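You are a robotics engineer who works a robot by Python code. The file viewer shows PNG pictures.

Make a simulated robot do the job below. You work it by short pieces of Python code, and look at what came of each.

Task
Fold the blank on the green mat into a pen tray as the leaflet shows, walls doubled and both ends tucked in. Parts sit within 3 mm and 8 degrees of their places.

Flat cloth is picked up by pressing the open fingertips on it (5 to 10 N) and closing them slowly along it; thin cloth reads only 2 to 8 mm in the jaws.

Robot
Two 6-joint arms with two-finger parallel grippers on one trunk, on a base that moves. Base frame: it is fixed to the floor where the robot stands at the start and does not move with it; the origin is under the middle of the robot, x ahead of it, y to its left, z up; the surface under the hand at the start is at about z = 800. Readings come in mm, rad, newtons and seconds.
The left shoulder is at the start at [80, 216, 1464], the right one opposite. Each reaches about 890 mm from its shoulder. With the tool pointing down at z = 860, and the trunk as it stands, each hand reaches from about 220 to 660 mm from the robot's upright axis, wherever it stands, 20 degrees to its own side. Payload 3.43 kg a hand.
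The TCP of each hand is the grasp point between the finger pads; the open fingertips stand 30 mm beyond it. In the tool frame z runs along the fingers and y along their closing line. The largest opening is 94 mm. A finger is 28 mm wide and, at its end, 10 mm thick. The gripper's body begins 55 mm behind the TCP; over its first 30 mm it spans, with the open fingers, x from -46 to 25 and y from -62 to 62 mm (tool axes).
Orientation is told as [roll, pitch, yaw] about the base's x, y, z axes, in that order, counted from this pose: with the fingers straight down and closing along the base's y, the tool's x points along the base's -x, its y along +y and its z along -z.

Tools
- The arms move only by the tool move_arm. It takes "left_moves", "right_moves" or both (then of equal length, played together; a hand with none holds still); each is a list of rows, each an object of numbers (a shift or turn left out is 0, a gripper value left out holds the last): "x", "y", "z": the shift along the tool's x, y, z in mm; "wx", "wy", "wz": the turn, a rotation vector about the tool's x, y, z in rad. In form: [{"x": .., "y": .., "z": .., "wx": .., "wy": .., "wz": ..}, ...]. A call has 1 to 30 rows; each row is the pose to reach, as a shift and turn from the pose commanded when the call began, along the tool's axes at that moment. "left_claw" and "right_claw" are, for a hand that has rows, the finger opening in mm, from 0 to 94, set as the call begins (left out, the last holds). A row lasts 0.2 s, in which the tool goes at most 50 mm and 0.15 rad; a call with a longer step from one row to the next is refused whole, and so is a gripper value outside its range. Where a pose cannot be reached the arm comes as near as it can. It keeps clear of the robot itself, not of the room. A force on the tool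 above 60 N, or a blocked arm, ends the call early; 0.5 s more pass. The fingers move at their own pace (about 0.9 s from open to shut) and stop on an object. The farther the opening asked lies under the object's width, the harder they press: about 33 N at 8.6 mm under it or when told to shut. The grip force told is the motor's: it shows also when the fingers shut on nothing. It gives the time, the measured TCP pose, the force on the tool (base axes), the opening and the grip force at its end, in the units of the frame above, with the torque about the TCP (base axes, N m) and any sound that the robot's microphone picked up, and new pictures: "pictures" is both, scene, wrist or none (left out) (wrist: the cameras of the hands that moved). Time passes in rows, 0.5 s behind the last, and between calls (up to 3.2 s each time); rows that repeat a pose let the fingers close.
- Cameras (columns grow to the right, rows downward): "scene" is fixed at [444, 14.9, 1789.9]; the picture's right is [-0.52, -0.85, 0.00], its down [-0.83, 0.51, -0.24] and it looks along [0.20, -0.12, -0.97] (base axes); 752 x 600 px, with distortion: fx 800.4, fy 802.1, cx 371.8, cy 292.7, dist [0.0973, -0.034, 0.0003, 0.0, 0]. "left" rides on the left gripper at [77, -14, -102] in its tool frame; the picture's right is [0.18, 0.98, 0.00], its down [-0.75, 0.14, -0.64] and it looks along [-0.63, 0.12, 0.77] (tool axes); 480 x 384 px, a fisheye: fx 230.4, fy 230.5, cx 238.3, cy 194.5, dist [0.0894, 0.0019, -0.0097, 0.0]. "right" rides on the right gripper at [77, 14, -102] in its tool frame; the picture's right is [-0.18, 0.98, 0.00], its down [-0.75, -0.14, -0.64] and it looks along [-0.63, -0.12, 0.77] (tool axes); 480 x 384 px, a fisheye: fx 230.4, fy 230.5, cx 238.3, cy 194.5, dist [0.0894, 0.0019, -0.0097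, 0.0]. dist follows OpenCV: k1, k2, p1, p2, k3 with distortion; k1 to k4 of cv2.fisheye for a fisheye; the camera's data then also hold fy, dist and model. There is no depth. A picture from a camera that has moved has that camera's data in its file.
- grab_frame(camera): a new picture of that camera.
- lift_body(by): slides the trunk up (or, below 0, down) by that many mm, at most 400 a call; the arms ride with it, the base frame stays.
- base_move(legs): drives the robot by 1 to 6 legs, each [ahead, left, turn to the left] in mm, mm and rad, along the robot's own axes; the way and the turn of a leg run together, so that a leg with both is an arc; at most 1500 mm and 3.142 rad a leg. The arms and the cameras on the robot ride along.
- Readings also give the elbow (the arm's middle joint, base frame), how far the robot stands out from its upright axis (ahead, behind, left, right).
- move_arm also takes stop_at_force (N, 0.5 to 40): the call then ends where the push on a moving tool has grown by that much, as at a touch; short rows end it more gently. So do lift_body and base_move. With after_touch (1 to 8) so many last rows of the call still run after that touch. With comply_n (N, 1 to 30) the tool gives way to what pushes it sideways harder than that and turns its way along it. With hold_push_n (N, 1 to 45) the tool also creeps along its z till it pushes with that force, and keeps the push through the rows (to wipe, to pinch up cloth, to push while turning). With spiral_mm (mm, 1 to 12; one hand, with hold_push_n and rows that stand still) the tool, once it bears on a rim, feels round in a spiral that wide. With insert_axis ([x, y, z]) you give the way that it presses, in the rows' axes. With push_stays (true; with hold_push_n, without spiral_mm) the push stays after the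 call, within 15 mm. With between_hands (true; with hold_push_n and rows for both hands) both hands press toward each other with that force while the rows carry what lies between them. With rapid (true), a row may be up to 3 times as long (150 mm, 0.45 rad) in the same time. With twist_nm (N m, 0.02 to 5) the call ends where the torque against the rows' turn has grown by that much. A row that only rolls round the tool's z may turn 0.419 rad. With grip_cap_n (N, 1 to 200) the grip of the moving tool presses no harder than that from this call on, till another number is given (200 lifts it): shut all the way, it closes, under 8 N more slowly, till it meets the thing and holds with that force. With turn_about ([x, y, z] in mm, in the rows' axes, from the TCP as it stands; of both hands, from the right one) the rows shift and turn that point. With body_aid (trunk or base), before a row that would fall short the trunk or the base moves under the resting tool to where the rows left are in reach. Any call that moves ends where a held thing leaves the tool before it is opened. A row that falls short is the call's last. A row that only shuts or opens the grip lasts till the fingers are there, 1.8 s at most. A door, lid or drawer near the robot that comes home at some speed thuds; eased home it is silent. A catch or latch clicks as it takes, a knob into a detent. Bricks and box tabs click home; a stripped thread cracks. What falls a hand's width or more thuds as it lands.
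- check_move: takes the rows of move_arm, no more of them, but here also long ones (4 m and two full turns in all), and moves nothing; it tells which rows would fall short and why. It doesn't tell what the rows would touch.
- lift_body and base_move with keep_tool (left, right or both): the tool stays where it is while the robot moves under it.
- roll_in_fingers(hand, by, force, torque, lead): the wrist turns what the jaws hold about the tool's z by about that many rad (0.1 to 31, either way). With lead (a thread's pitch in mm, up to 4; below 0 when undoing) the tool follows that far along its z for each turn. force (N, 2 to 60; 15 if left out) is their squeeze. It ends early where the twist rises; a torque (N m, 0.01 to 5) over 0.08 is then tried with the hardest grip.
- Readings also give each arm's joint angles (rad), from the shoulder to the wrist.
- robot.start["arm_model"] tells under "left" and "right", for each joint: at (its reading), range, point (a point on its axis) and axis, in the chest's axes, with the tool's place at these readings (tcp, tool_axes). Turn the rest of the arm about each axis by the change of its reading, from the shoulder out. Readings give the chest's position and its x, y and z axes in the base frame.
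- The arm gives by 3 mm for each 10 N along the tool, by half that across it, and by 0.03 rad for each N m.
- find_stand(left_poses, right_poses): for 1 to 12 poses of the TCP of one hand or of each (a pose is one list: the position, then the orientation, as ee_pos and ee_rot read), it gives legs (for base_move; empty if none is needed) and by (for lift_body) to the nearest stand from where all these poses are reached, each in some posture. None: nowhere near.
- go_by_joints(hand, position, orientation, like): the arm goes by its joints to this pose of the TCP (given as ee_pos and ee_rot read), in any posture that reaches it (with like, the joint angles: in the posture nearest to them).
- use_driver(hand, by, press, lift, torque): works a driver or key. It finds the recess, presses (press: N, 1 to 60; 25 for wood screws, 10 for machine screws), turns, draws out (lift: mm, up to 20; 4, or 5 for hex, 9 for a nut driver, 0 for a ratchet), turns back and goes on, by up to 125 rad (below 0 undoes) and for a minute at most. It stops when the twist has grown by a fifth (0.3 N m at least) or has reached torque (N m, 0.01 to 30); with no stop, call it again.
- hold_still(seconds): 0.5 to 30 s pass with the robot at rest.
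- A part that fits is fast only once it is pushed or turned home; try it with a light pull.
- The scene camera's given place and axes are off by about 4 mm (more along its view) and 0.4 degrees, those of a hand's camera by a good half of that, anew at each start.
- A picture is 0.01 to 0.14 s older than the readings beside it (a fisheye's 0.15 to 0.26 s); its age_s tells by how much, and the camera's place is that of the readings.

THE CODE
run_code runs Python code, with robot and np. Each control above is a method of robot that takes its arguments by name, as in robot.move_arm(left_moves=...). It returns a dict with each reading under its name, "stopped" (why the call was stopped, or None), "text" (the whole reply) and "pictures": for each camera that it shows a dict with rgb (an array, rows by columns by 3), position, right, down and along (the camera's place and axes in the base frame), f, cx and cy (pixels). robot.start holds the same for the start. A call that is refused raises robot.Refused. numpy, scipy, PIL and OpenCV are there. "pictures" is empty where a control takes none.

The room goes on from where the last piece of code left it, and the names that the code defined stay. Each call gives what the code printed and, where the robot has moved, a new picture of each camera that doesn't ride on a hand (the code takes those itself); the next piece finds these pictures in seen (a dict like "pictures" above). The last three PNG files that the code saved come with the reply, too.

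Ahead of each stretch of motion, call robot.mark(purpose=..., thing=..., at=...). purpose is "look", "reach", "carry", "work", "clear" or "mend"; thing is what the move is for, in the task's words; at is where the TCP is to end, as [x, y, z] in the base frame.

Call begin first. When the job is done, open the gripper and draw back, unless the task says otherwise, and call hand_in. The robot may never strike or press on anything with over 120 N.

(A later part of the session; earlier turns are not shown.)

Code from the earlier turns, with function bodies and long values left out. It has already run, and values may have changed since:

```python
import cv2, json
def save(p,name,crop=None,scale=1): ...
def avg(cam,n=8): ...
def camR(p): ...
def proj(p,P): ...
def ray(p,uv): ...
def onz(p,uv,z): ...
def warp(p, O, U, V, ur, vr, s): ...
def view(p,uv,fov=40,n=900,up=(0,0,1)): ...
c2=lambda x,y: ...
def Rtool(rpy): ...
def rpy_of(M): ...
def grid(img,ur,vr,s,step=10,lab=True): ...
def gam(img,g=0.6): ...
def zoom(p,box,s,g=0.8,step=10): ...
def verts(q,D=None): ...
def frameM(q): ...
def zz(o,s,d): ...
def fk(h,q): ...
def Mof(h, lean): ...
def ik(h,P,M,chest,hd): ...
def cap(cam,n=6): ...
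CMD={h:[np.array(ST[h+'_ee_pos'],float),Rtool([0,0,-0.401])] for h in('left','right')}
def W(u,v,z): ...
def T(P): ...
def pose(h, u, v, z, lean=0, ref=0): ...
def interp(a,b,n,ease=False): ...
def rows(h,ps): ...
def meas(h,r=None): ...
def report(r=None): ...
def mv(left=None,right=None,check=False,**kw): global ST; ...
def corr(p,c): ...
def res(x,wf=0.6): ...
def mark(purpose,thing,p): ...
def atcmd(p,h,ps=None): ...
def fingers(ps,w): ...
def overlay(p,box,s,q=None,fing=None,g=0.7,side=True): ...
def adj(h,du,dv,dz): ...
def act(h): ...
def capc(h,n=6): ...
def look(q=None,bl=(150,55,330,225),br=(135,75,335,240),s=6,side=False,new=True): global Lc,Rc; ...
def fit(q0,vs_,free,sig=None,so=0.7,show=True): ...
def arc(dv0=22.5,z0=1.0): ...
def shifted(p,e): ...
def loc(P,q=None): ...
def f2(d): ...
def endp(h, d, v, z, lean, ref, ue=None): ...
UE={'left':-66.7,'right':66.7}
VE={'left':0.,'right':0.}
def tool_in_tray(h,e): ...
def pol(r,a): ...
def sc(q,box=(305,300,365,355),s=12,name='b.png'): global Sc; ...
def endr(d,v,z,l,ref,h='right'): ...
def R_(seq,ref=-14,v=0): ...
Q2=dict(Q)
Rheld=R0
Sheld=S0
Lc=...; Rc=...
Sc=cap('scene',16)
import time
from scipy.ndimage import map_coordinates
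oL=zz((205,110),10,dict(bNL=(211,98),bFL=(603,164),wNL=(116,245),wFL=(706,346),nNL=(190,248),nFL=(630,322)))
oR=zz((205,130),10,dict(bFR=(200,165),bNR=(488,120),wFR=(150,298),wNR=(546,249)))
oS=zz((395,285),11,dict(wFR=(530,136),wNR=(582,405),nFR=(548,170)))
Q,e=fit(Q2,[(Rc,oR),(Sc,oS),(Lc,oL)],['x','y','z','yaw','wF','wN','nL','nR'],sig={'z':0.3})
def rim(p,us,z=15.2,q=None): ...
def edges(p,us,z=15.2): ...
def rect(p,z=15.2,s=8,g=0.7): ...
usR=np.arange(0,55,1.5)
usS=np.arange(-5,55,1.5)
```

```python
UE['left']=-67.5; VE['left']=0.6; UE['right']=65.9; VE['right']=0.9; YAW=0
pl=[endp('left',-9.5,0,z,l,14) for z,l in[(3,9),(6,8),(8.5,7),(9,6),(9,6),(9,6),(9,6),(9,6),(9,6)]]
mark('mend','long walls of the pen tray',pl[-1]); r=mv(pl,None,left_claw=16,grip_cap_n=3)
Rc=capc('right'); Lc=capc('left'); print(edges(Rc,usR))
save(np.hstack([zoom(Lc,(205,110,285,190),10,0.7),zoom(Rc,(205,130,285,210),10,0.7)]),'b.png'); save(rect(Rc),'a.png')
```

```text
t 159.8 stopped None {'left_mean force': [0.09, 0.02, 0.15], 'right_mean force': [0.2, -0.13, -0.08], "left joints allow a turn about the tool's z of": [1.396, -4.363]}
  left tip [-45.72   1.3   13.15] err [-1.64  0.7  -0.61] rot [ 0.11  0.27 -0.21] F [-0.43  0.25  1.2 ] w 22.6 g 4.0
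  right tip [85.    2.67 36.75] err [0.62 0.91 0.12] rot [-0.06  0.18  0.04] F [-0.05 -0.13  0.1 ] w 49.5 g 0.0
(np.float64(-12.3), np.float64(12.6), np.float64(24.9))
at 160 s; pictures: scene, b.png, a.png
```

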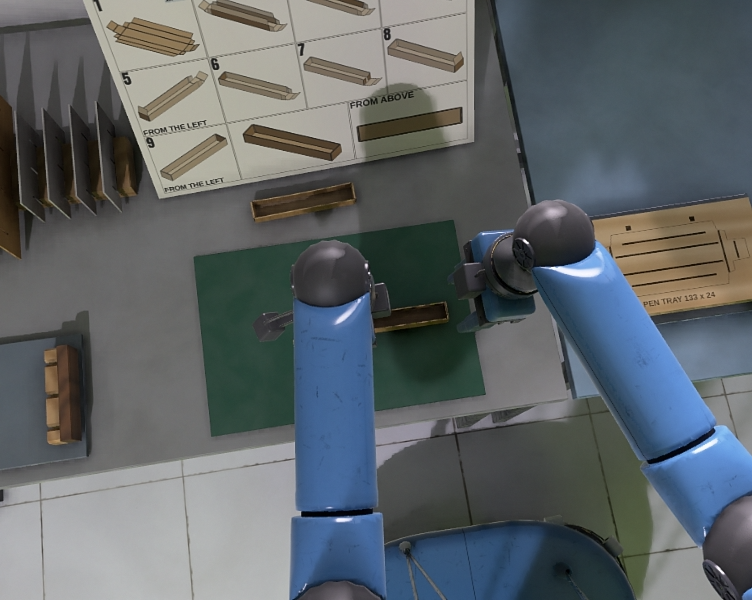

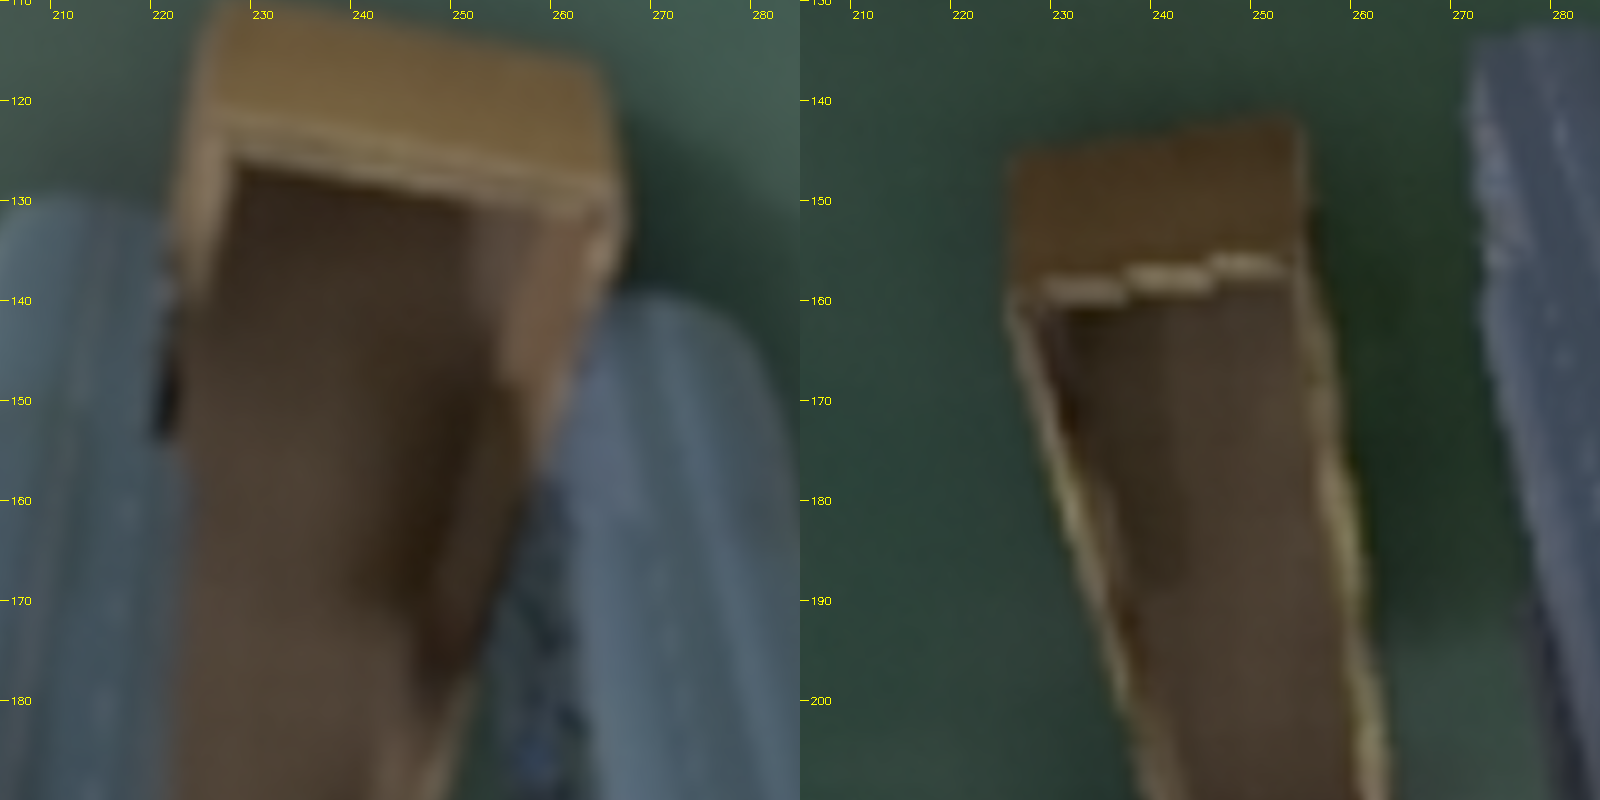

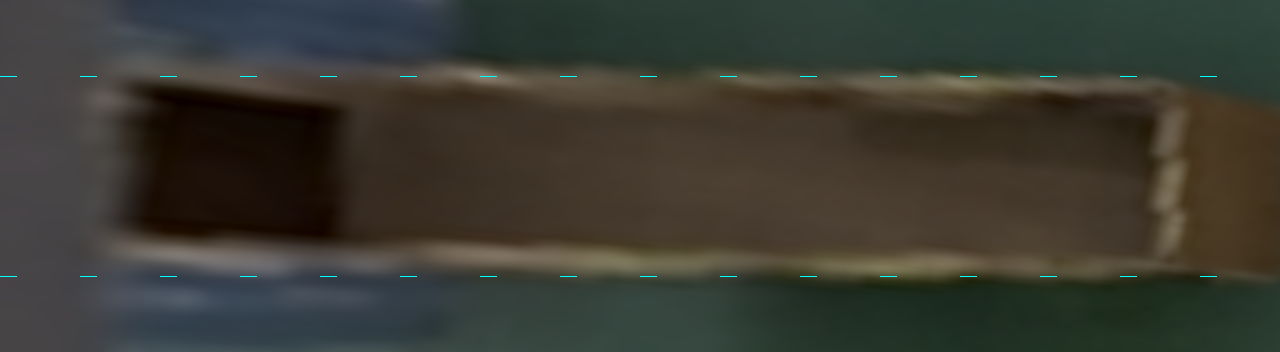

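```python
for i in range(2):
    ST=robot.hold_still(seconds=30); print(ST['t'],ST['left_grip_width'],ST['left_grasp_force'],ST['stopped'])
Rc=capc('right'); Lc=capc('left'); print('held',edges(Rc,usR)); a=rect(Rc)
save(np.hstack([zoom(Lc,(205,100,285,180),10,0.7),zoom(Rc,(205,130,285,210),10,0.7)]),'c.png')
pl=[CMD['left']]*2
mark('clear','pen tray',pl[-1]); r=mv(pl,None,left_claw=42)
def watch(dts=(0.5,1,2,3)):
    global ST,Rc,Sc,Lc
    for dt in dts:
        ST=robot.hold_still(seconds=dt); Rc=capc('right',3); Sc=cap('scene',4); print(ST['t'],[float(x) for x in edges(Rc,usR)],[float(x) for x in edges(Sc,usS)])
    Lc=capc('left')
watch()
save(np.vstack([a,rect(Rc),rect(Sc)]),'a.png'); save(np.hstack([zoom(Lc,(205,100,285,180),10,0.7),zoom(Rc,(205,130,285,210),10,0.7)]),'b.png')
```

```text
189.8 22.6 2.7 None
219.8 22.6 3.3 None
held (np.float64(-11.6), np.float64(11.8), np.float64(23.4))
t 220.8 stopped None {'left_mean force': [-0.17, 0.2, 0.55], 'right_mean force': [0.18, 0.06, -0.08], "left joints allow a turn about the tool's z of": [1.396, -4.363]}
  left tip [-45.86   1.13  12.75] err [-1.79  0.53 -1.01] rot [ 0.11  0.27 -0.21] F [-0.65  0.27 -0.1 ] w 42.5 g 0.1
  right tip [84.92  2.85 36.75] err [0.54 1.1  0.12] rot [-0.06  0.18  0.04] F [ 0.1 -0.5 -0.2] w 49.5 g 0.1
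221.3 [-12.9, 14.9, 27.8] [-14.1, 14.8, 28.9]
222.7 [-14.5, 16.8, 31.3] [-15.2, 16.4, 31.6]
224.7 [-15.1, 17.4, 32.5] [-15.7, 16.8, 32.5]
227.7 [-15.1, 17.4, 32.5] [-15.7, 16.8, 32.5]
at 228 s; pictures: scene, c.png, a.png, b.png
```

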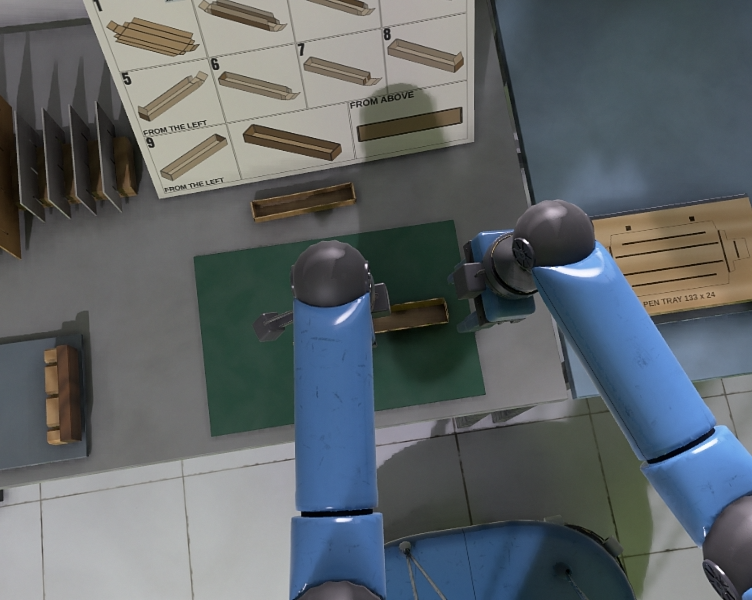

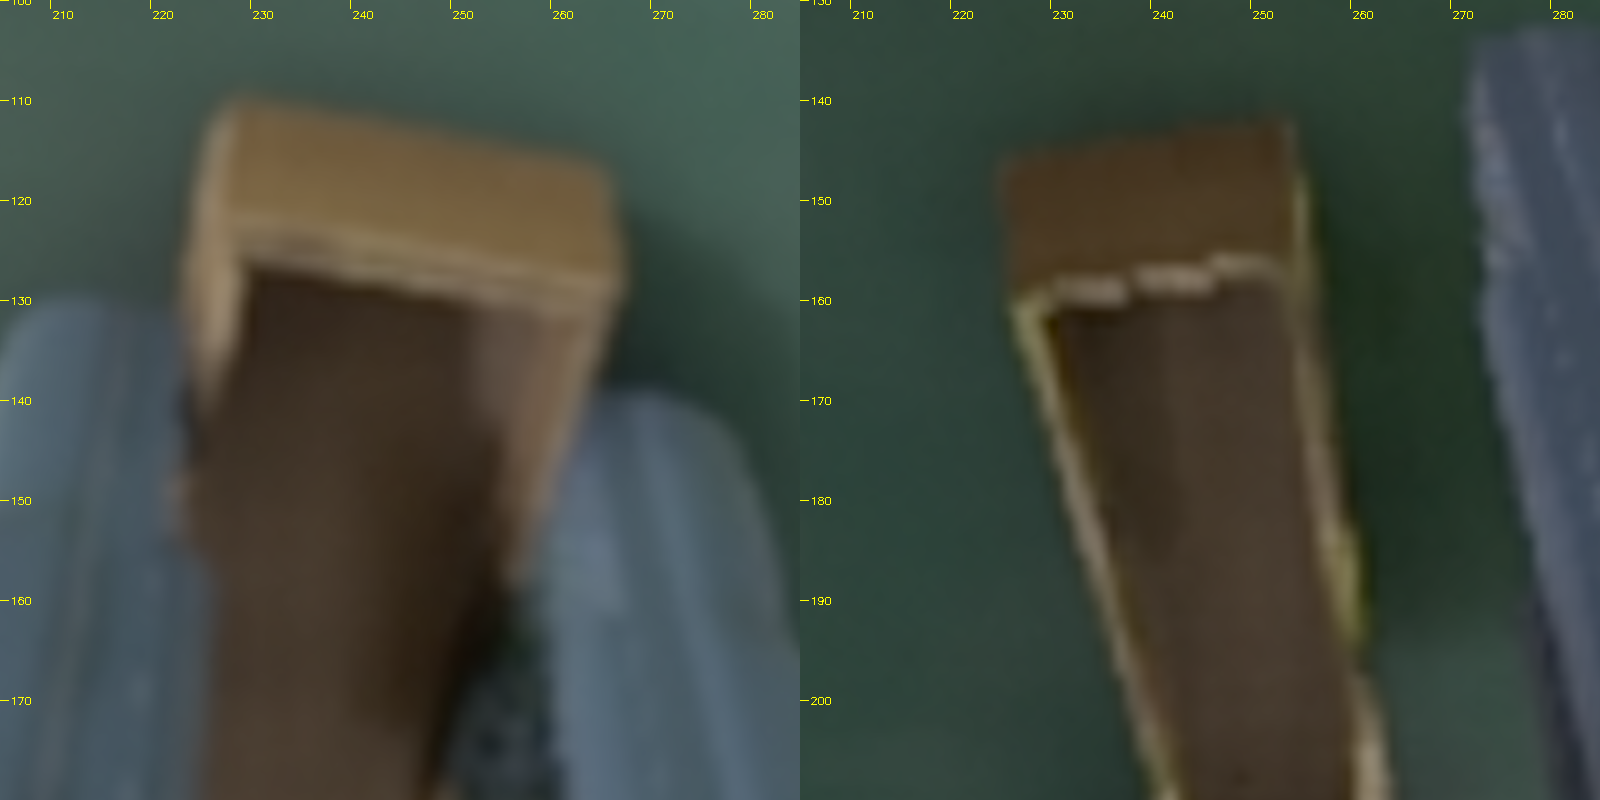

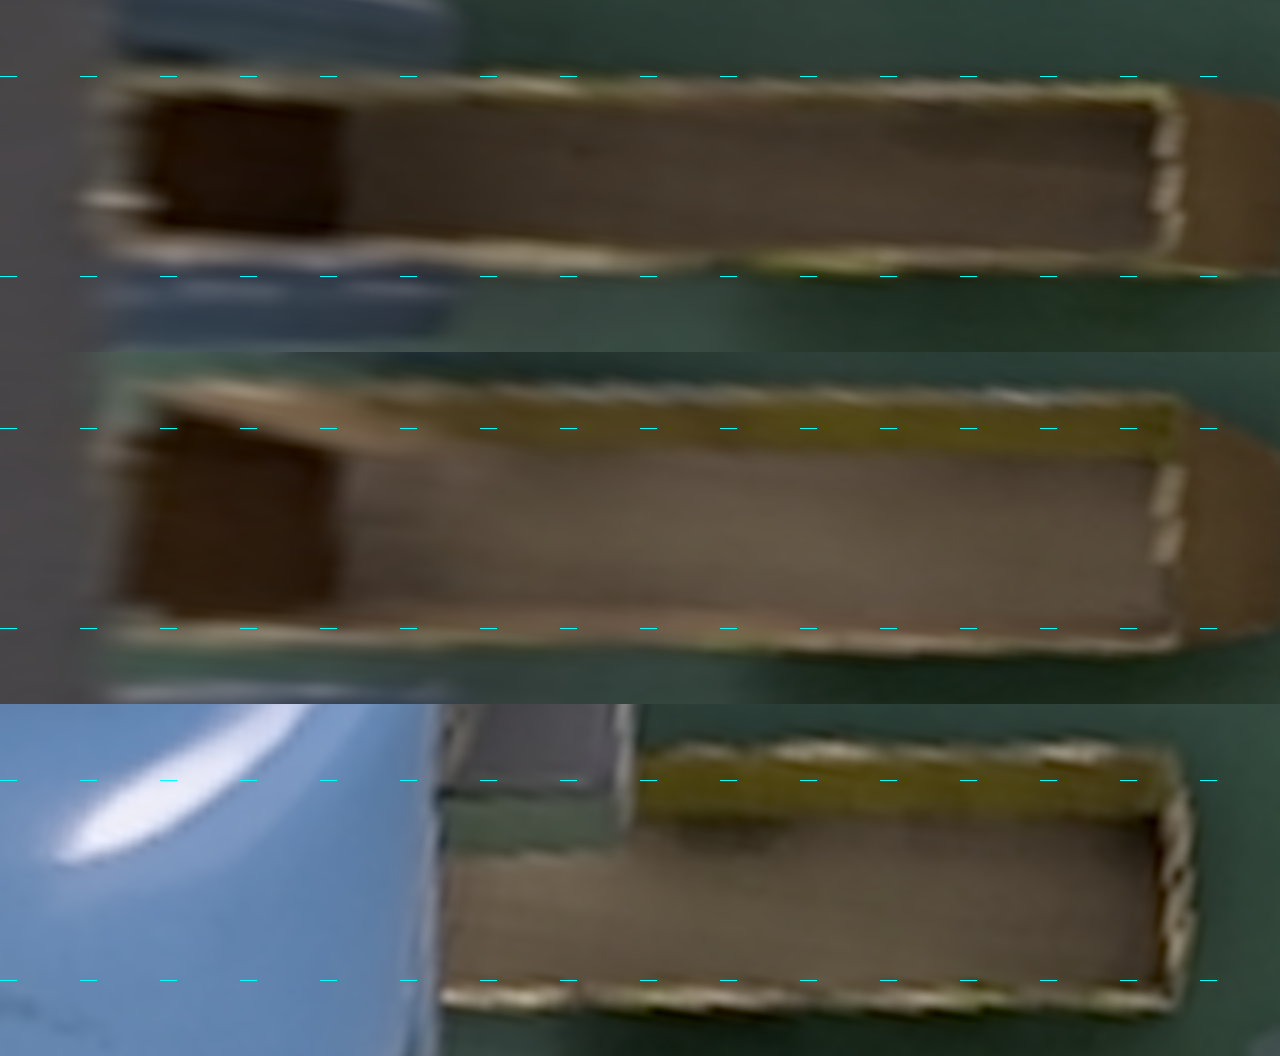

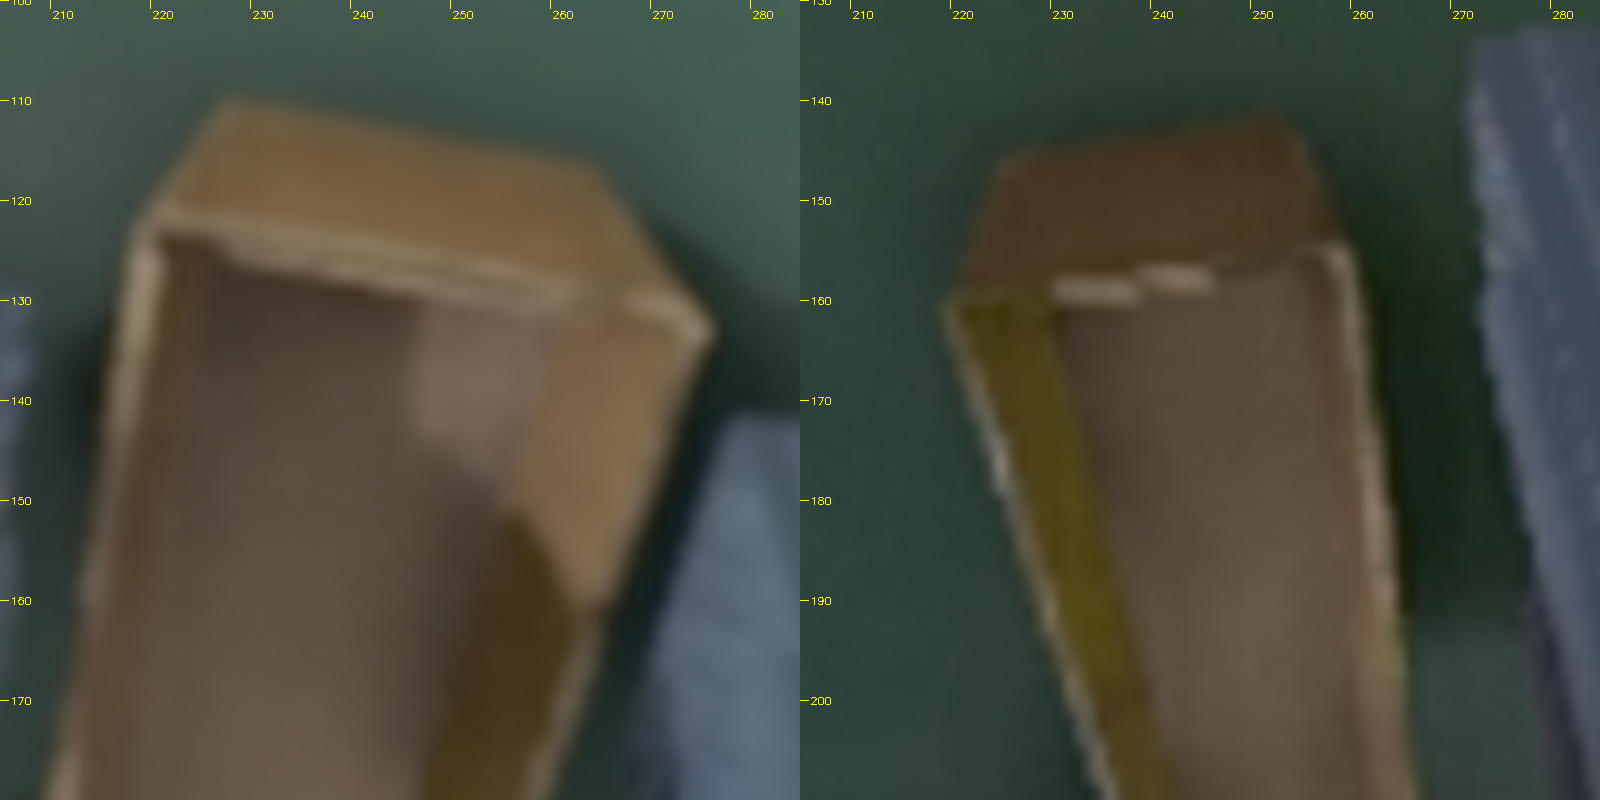

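```python
pl=[pose('left',u,0.6,z,l,0) for u,z,l in[(-40,12,5),(-31,9,3),(-22,6,1),(-17,4,0),(-16,3,0)]]
mv(pl,None,check=True)
mark('mend','creases of the long walls',pl[-1]); r=mv(pl,None)
r=mv([pl[-1]]*10,None,left_claw=12,grip_cap_n=30); print(r['text'][-700:])
Rc=capc('right'); Lc=capc('left'); print('held',edges(Rc,usR)); a=rect(Rc)
save(np.hstack([zoom(Lc,(190,70,300,200),6,0.7),zoom(Rc,(205,130,285,240),780/110,0.7)[:780]]),'c.png')
```

```text
every row is in reach
t 228.9 stopped None {"left joints allow a turn about the tool's z of": [1.571, -4.363]}
  left tip [-16.5    0.14   1.4 ] err [-0.5  -0.46 -1.6 ] rot [-0.    0.23  0.  ] F [-1.54 -0.97  0.4 ] w 42.4 g 0.3
  right tip [84.92  2.85 36.65] err [0.54 1.1  0.02] rot [-0.06  0.18  0.04] F [-0.45  0.03 -0.3 ] w 49.5 g 0.2
t 231.5 stopped None {'left_mean force': [-0.21, 0.05, 0.75], 'right_mean force': [0.03, 0.06, 0.01], "left joints allow a turn about the tool's z of": [1.571, -4.363]}
  left tip [-16.41   0.18   1.3 ] err [-0.41 -0.42 -1.7 ] rot [-0.    0.23  0.  ] F [ 0.08 -0.18  0.8 ] w 23.2 g 32.9
  right tip [84.96  2.76 36.75] err [0.58 1.   0.12] rot [-0.06  0.18  0.04] F [-0.2 -0.3  0.3] w 49.5 g 0.0
2, -1.346]
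left_elbow: [349.6, 82.7, 1078.9]
right_ee_pos: [571.2, -203.1, 865.7]
right_ee_rot: [0.001, -0.265, 1.189]
right_wrist_force: [-0.2, 0.3, 0.3]
right_mean force: [0.03, 0.06, 0.01]
right_wrist_torque: [-0.01, 0.01, -0.01]
right_grip_width: 49.5
right_grasp_force: 0.0
right_joint angles: [-0.351, 0.374, 0.0, 1.23, 0.251, -1.517, -1.243]
right_elbow: [231.7, -236.6, 1087.8]
left joints allow a turn about the tool's z of: [1.571, -4.363]
trunk travel left (down, up): [-746.0, 94.0]
robot x, y, heading: [78.0, 1.5, -0.397]
stands out: [585.0, 406.0, 346.0, 359.0]
chest position: [75.9, 2.4, 1414.0]
chest axes: [[0.9204, -0.3909, -0.0001], [0.3909, 0.9204, 0.0], [0.0001, -0.0001, 1.0]]
held (np.float64(-11.9), np.float64(11.2), np.float64(23.1))
at 232 s; pictures: scene, c.png
```

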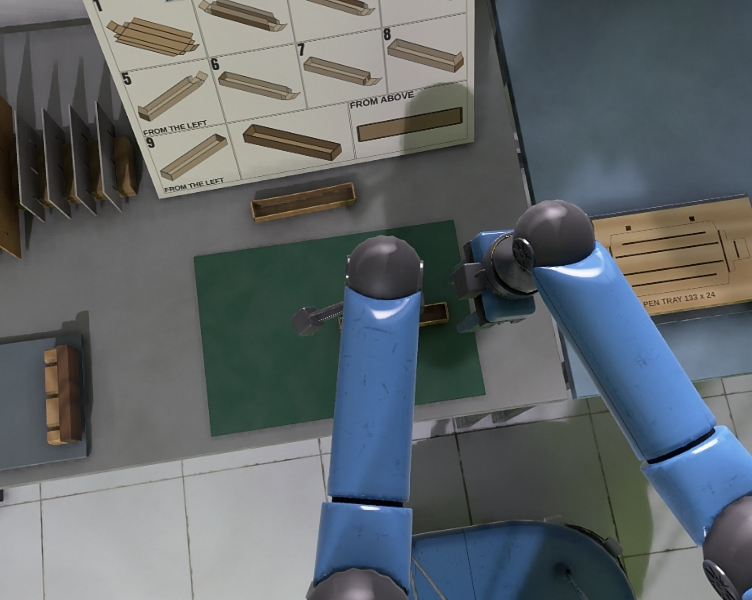

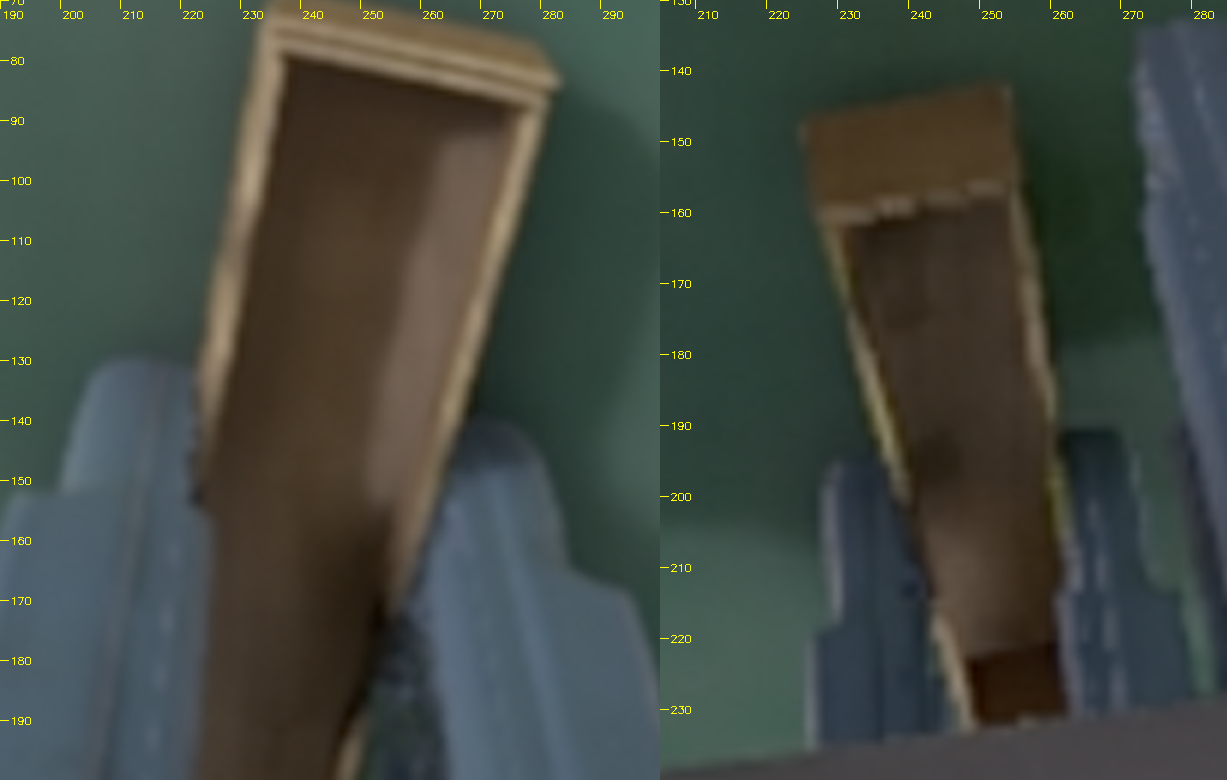

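```python
Lsq=Lc
mark('clear','pen tray',CMD['left']); r=mv([CMD['left']]*2,None,left_claw=42)
usR=np.arange(15,58,1.5); usS=np.arange(42,62,1.)
watch((1,2,2))
save(np.vstack([a,rect(Rc),rect(Lc)]),'a.png'); save(np.hstack([zoom(Lsq,(215,55,300,150),9,0.7),zoom(Lc,(215,55,300,150),9,0.7)]),'b.png')
```

```text
t 232.5 stopped None {'left_mean force': [-0.04, 0.08, 1.08], 'right_mean force': [-0.13, -0.13, -0.01], "left joints allow a turn about the tool's z of": [1.571, -4.363]}
  left tip [-16.46   0.37   1.3 ] err [-0.46 -0.23 -1.7 ] rot [-0.    0.17  0.  ] F [0.2 0.3 1.3] w 42.1 g 0.0
  right tip [84.96  2.76 36.75] err [0.58 1.   0.12] rot [-0.06  0.18  0.04] F [-0.53 -0.55 -0.2 ] w 49.5 g 0.1
233.5 [-11.9, 11.7, 23.6] [-15.6, 11.2, 26.8]
235.5 [-11.9, 11.7, 23.6] [-15.6, 11.2, 26.8]
237.5 [-11.9, 11.7, 23.6] [-15.6, 11.2, 26.8]
at 238 s; pictures: scene, a.png, b.png
```

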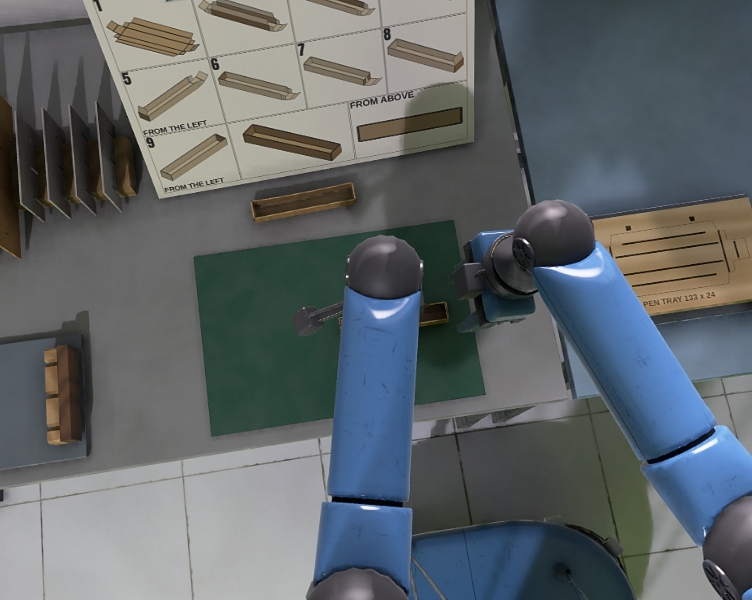

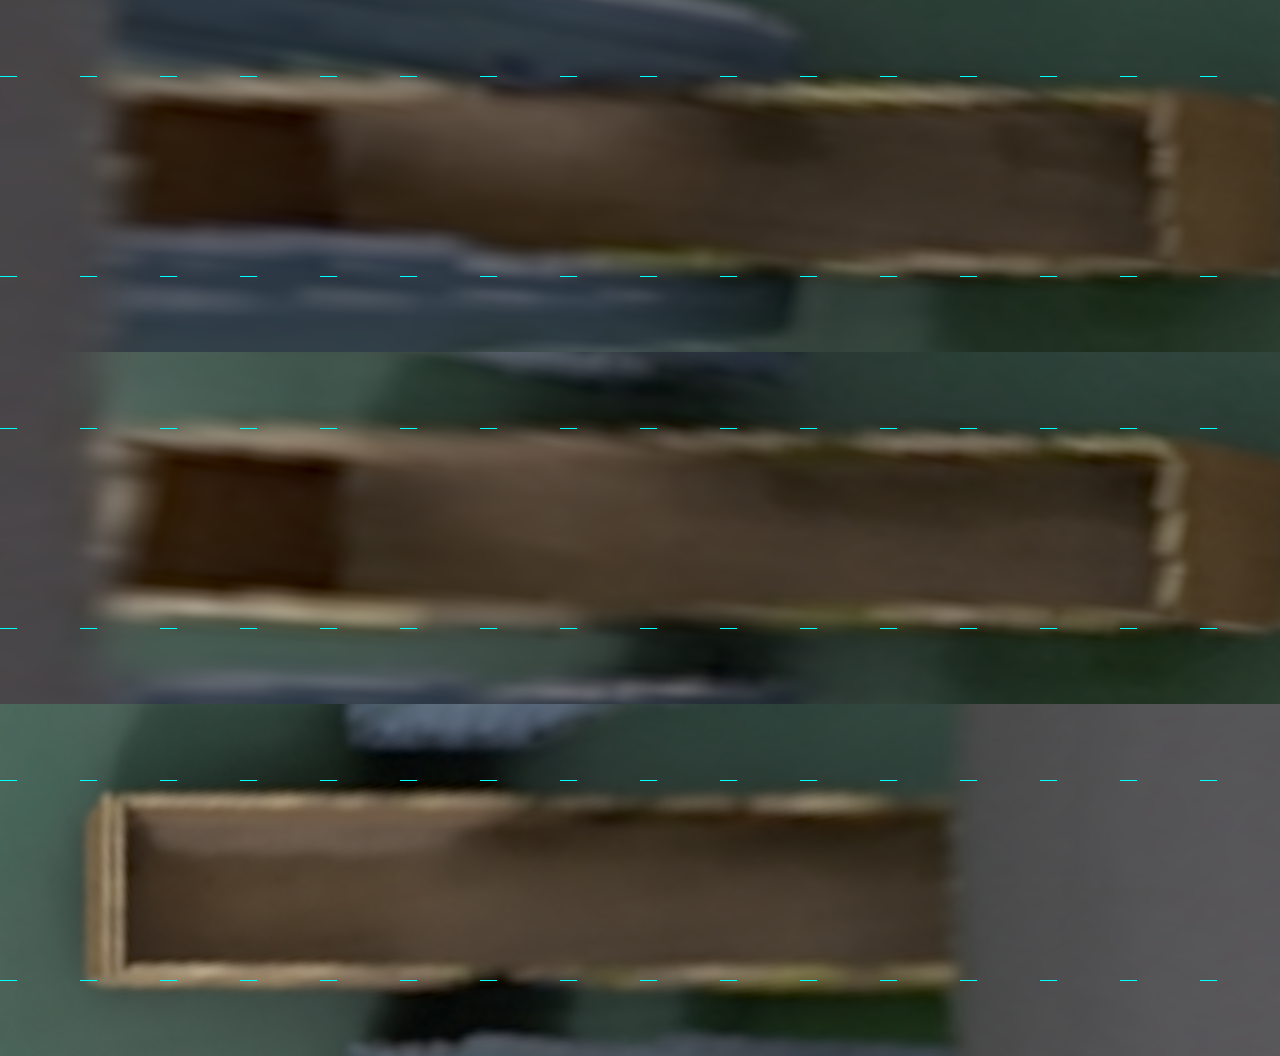

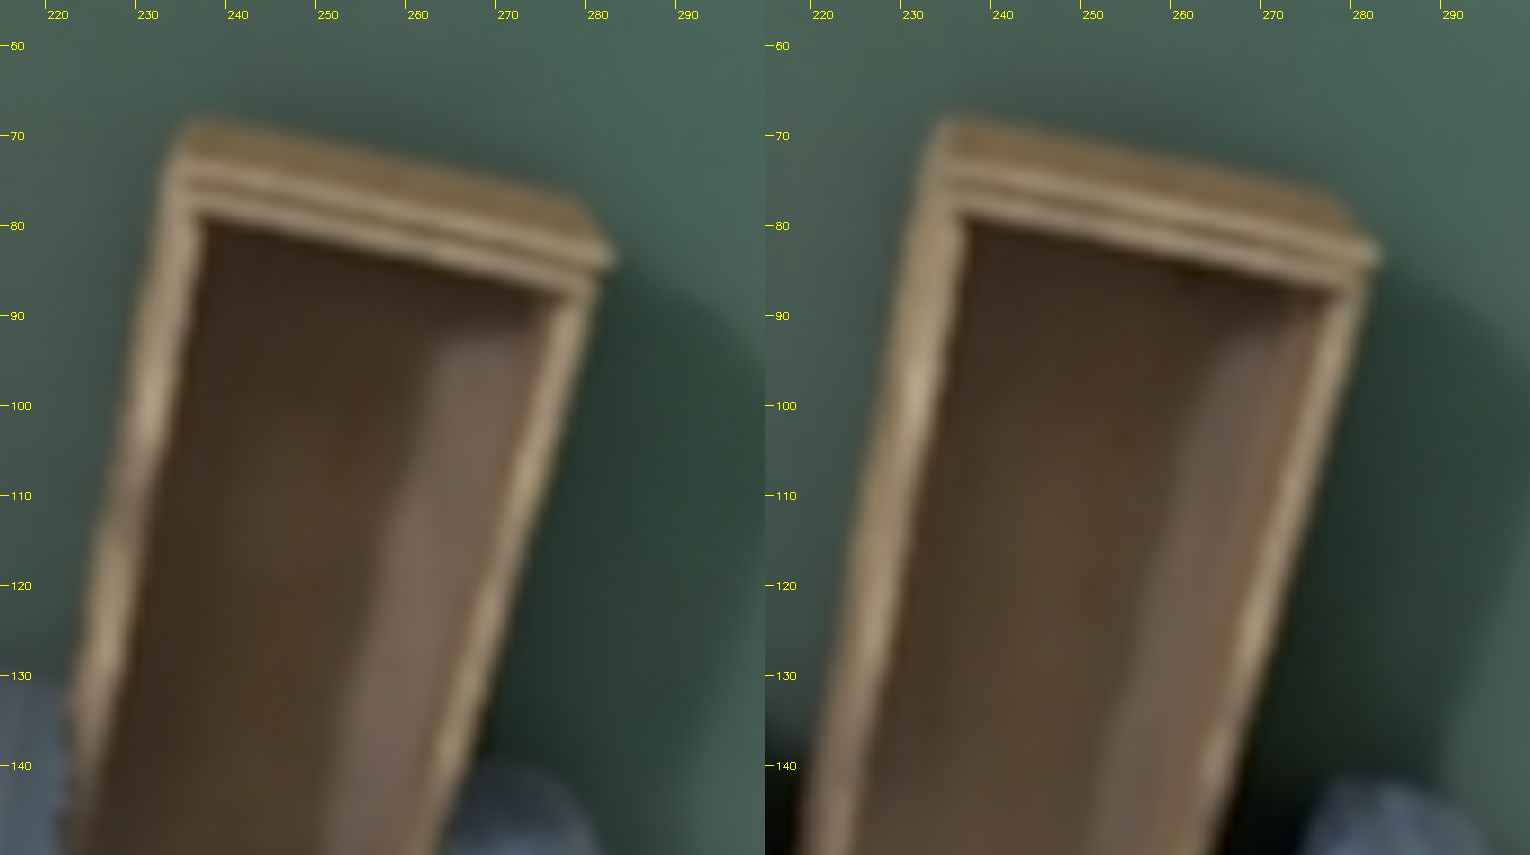

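```python
pl=[pose('left',u,0.6,z,l,0) for u,z,l in[(-16.5,9,0),(-19,20,1),(-27,31,3),(-42,38,6),(-60,41,10),(-76,42,13),(-84,42,15)]]
mv(pl,None,check=True)
mark('clear','pen tray',pl[-1]); r=mv(pl,None,left_claw=60)
Rc=capc('right',12); Lc=capc('left',12); Sc=cap('scene',16)
save(np.hstack([zoom(Lc,(200,125,280,240),9,0.7),zoom(Rc,(205,125,285,240),9,0.7)]),'a.png')
save(zoom(Sc,(325,290,460,345),12,0.7),'b.png')
save(np.vstack([rect(Rc),rect(Lc),rect(Sc)]),'c.png')
```

```text
every row is in reach
t 239.3 stopped None {"left joints allow a turn about the tool's z of": [1.396, -4.538]}
  left tip [-84.78   0.21  41.31] err [-0.78 -0.39 -0.69] rot [ 0.11  0.1  -0.08] F [0.29 0.34 0.5 ] w 60.3 g 0.0
  right tip [84.83  2.82 36.65] err [0.45 1.06 0.02] rot [-0.06  0.18  0.04] F [-0.69  0.36  0.4 ] w 49.5 g 0.0
at 239 s; pictures: scene, a.png, b.png, c.png
```

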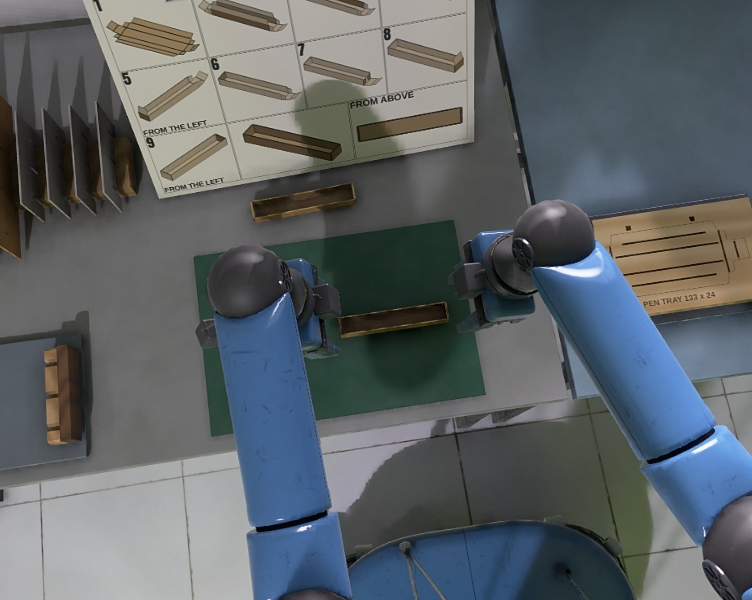

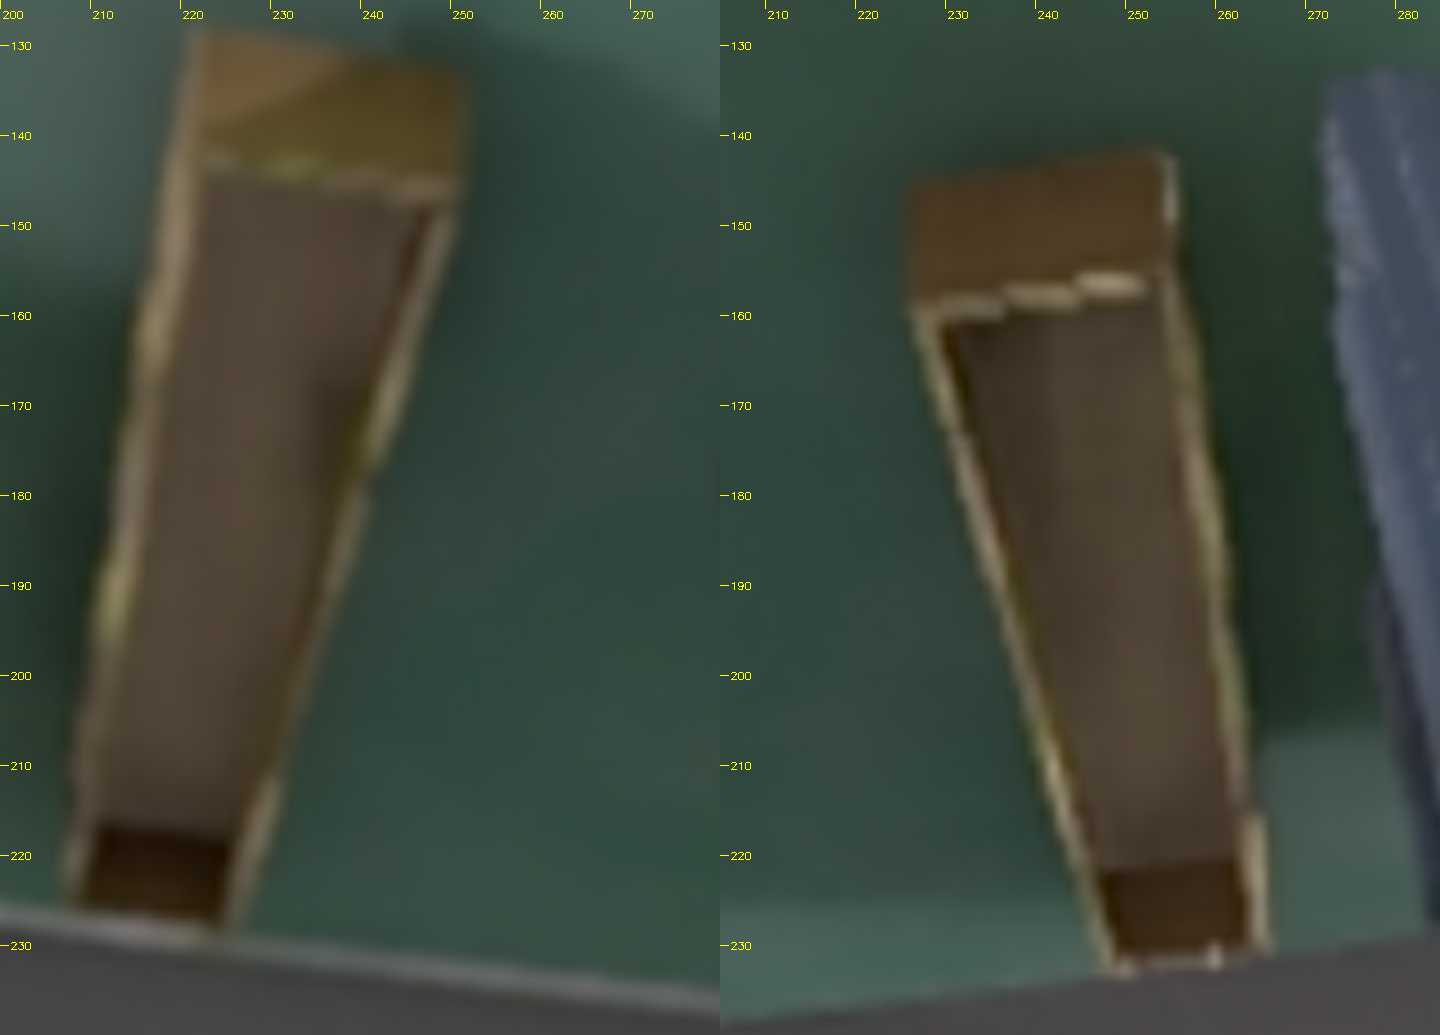

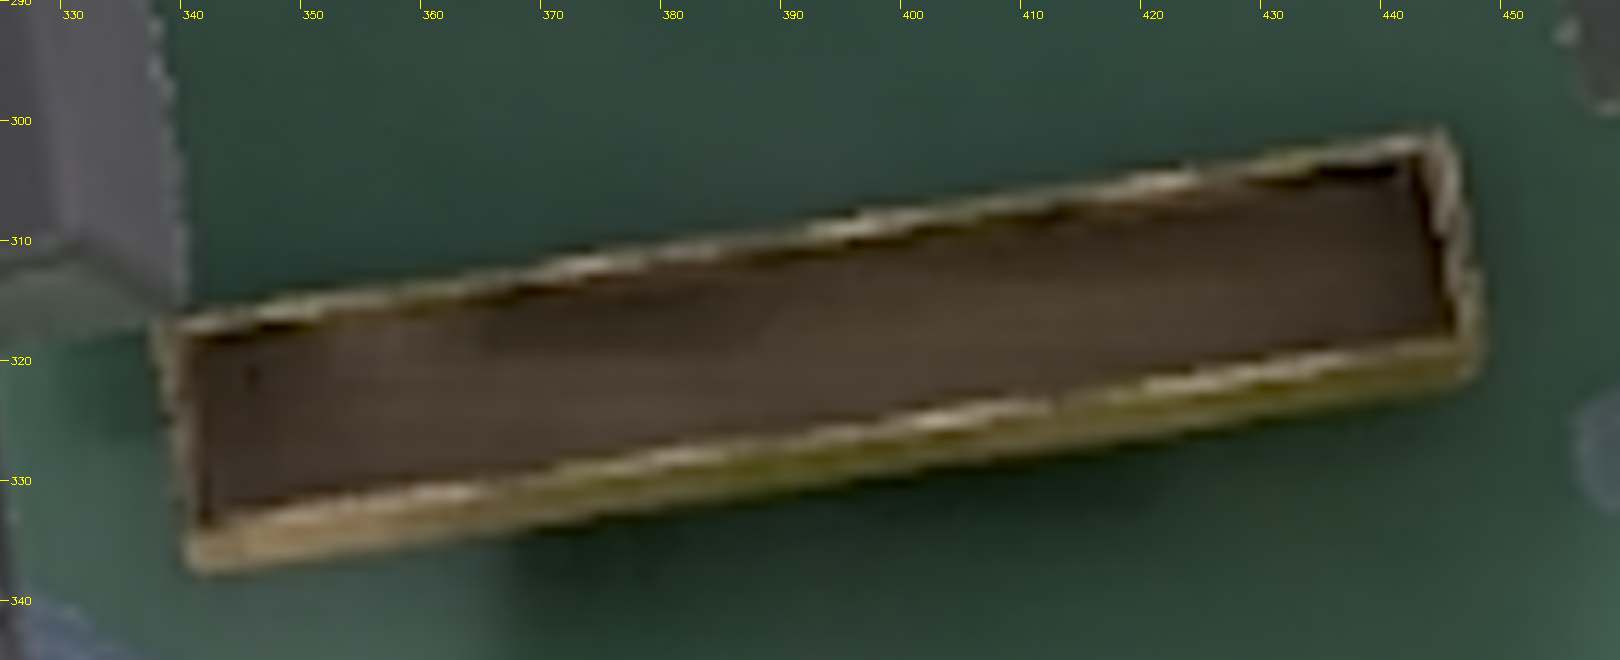

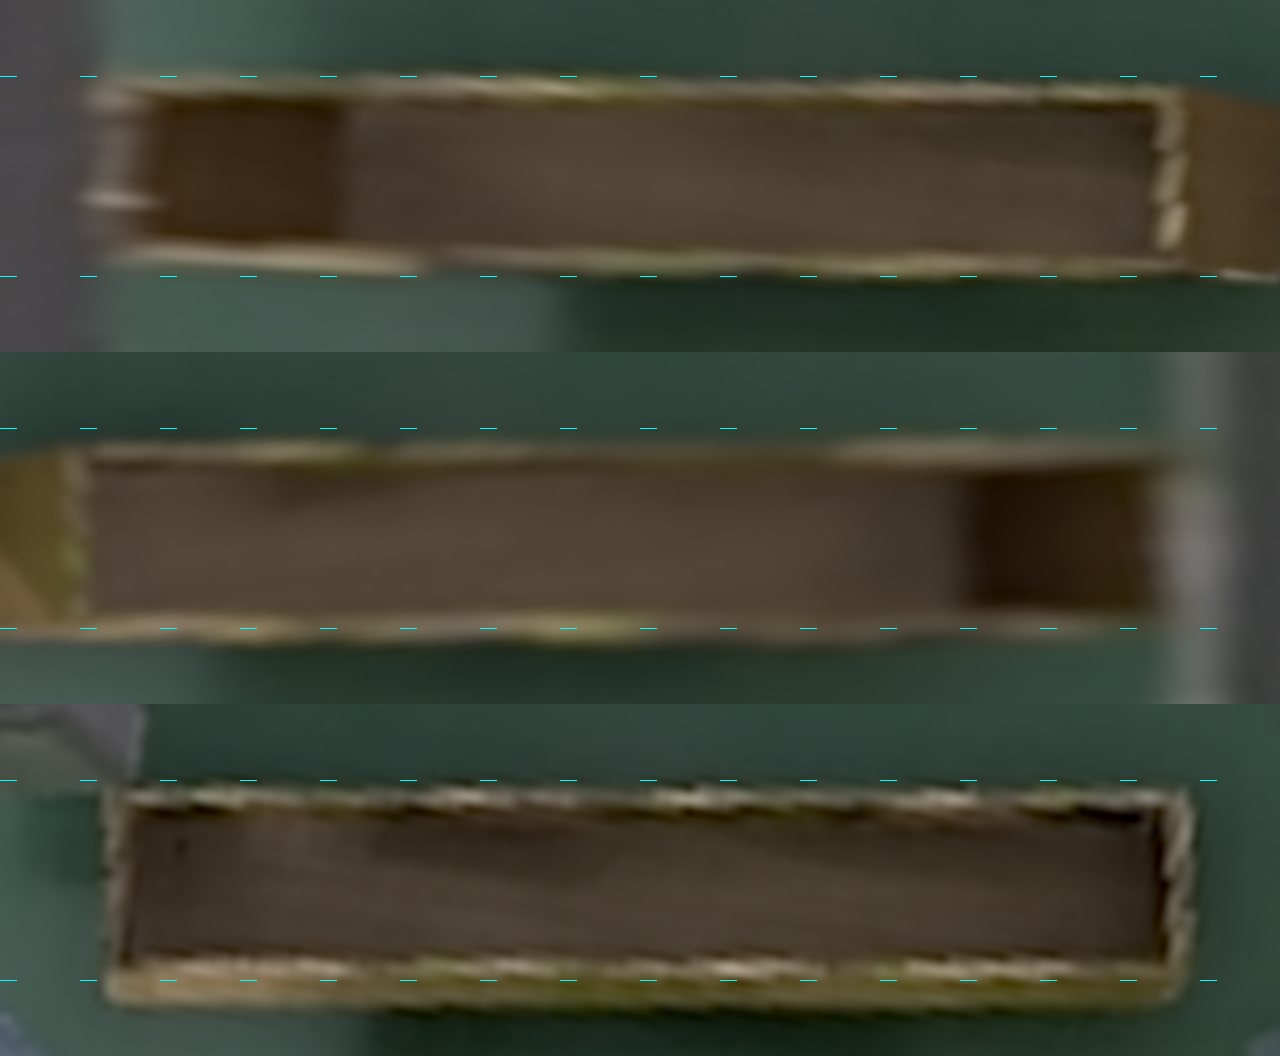

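```python
Qf=dict(Q,wF=93,wN=93,nL=89,nR=89,tL=180,tR=180,eFR=90,eNR=90)
oS=zz((325,290),12,dict(bNL=(192,572),bNR=(1473,374),nFL=(160,318),nFR=(1441,134)))
Qf,e=fit(Qf,[(Sc,oS)],['x','y','yaw'],so=0.01)
oM=zz((240,170),12,dict(bNL=(180,629),bNR=(1383,392),nFL=(125,376),nFR=(1346,145)))
Qs=dict(Qf,wF=90,wN=90,nL=90,nR=90,z=800.6,x=Qf['x']+180,y=Qf['y']+20)
Qs,e=fit(Qs,[(Sc,oM)],['x','y','yaw'],sig=dict(x=500,y=500),so=0.01)
def rectq(p,q,z=15.2,s=10,g=0.7,ur=(-75,75),vr=20):
    M=frameM(q); c=np.array([q['x'],q['y'],q['z']]); uu,vv=np.meshgrid(np.arange(*ur,1/s),np.arange(vr,-vr,-1/s))
    P=c+np.stack([uu,vv,uu*0+z],-1).reshape(-1,3)@M.T; uv=proj(p,P).reshape(uu.shape+(2,)).astype(np.float32)
    return cv2.remap(np.asarray(p['rgb'],np.float32),uv[...,0],uv[...,1],cv2.INTER_CUBIC),uu[0],vv[:,0]
ims=[]
for nm,q in(('mine',Qf),('sample',Qs)):
    im,uu,vv=rectq(Sc,q); ims.append(gam(im,0.7))
    pv=im[:,np.abs(uu)<58].mean(1)[:,[0,2]].sum(1); pu=im[(vv>-8)&(vv<5)].mean(0)[:,0]
    a=vv[vv>5][np.argmax(pv[vv>5])]; b=vv[(vv<-5)&(vv>-13)][np.argmax(pv[(vv<-5)&(vv>-13)])]
    l=uu[uu<-60][np.argmax(pu[uu<-60])]; r_=uu[uu>60][np.argmax(pu[uu>60])]
    print(nm,'rim lines v %.1f %.1f sep %.1f | end lines u %.1f %.1f sep %.1f'%(b,a,a-b,l,r_,r_-l),'cam',loc(Sc['position'],q))
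    print('  left ',np.round(pu[(uu>-70)&(uu<-55)][::5]).astype(int)); print('  right',np.round(pu[(uu>55)&(uu<70)][::5]).astype(int))
save(np.vstack(ims),'a.png')
oL=zz((200,125),9,dict(mNL=(203,24),mFL=(467,82),nNL=(198,152),nFL=(463,183),tNR=(93,823),tFR=(232,836)))
oR=zz((205,125),9,dict(mFR=(186,178),mNR=(447,146),nFR=(188,303),nNR=(450,272),tFL=(381,872),tNL=(519,857)))
Qg,e=fit(Qf,[(Lc,oL),(Rc,oR),(Sc,oS)],['x','y','yaw','nL','nR','tL','tR'],so=1.2)
save(np.hstack([overlay(shifted(Lc,e[0]),(200,120,260,240),8,Qg),overlay(shifted(Rc,e[1]),(215,120,275,240),8,Qg)]),'b.png')
```

```text
x 604.6+-0.3; y -116.7+-0.3; yaw -22.7+-0.3
centre [0.19 0.39 2.85] hand offs [[-0.0, 0.0, -0.0]] rms 0.7
outliers []
x 796.3+-0.3; y -98.8+-0.3; yaw -19.7+-0.3
centre [-90.26 170.36   0.6 ] hand offs [[0.0, -0.0, 0.0]] rms 0.61
outliers []
mine rim lines v -10.8 10.6 sep 21.4 | end lines u -66.7 66.1 sep 132.8 cam [ -58.44 -199.17  984.93]
  left  [28 29 30 34 41 50 56 55 49 41 35 31 29 29 29 29 28 28 29 29 29 28 28 28 28 29 30 31 32 32]
  right [30 29 29 28 27 27 26 25 24 24 23 22 22 22 21 19 16 12 13 25 44 59 63 61 56 47 34 23 19 19]
sample rim lines v -11.3 11.1 sep 22.4 | end lines u -65.8 65.4 sep 131.2 cam [  12.61 -370.37  987.18]
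  left  [ 83  82  81  82  86  95 107 121 130 125 105  81  64  55  51  46  41  37  36  36  37  37  37  36  36  37  37  38  39  39]
  right [ 38  37  37  36  36  34  33  33  32  32  32  31  30  29  29  31  36  48  68  92 110 114 101  81  63  54  52  53  54  54]
x 605.1+-0.7; y -115.6+-0.8; yaw -23.0+-0.1; nL 88.0+-1.5; nR 90.3+-1.6; tL 165.4+-11.7; tR 195.6+-3.7
centre [-1.04  0.43  2.85] hand offs [[1.83, 0.46, 2.71], [-0.54, -0.58, 0.99], [-1.28, 0.12, -0.39]] rms 1.12
outliers [((0, 'nFL'), [0.7, 1.0]), ((0, 'tNR'), [-1.2, -0.5]), ((1, 'tNL'), [1.6, -0.4])]
at 239 s; pictures: a.png, b.png
```

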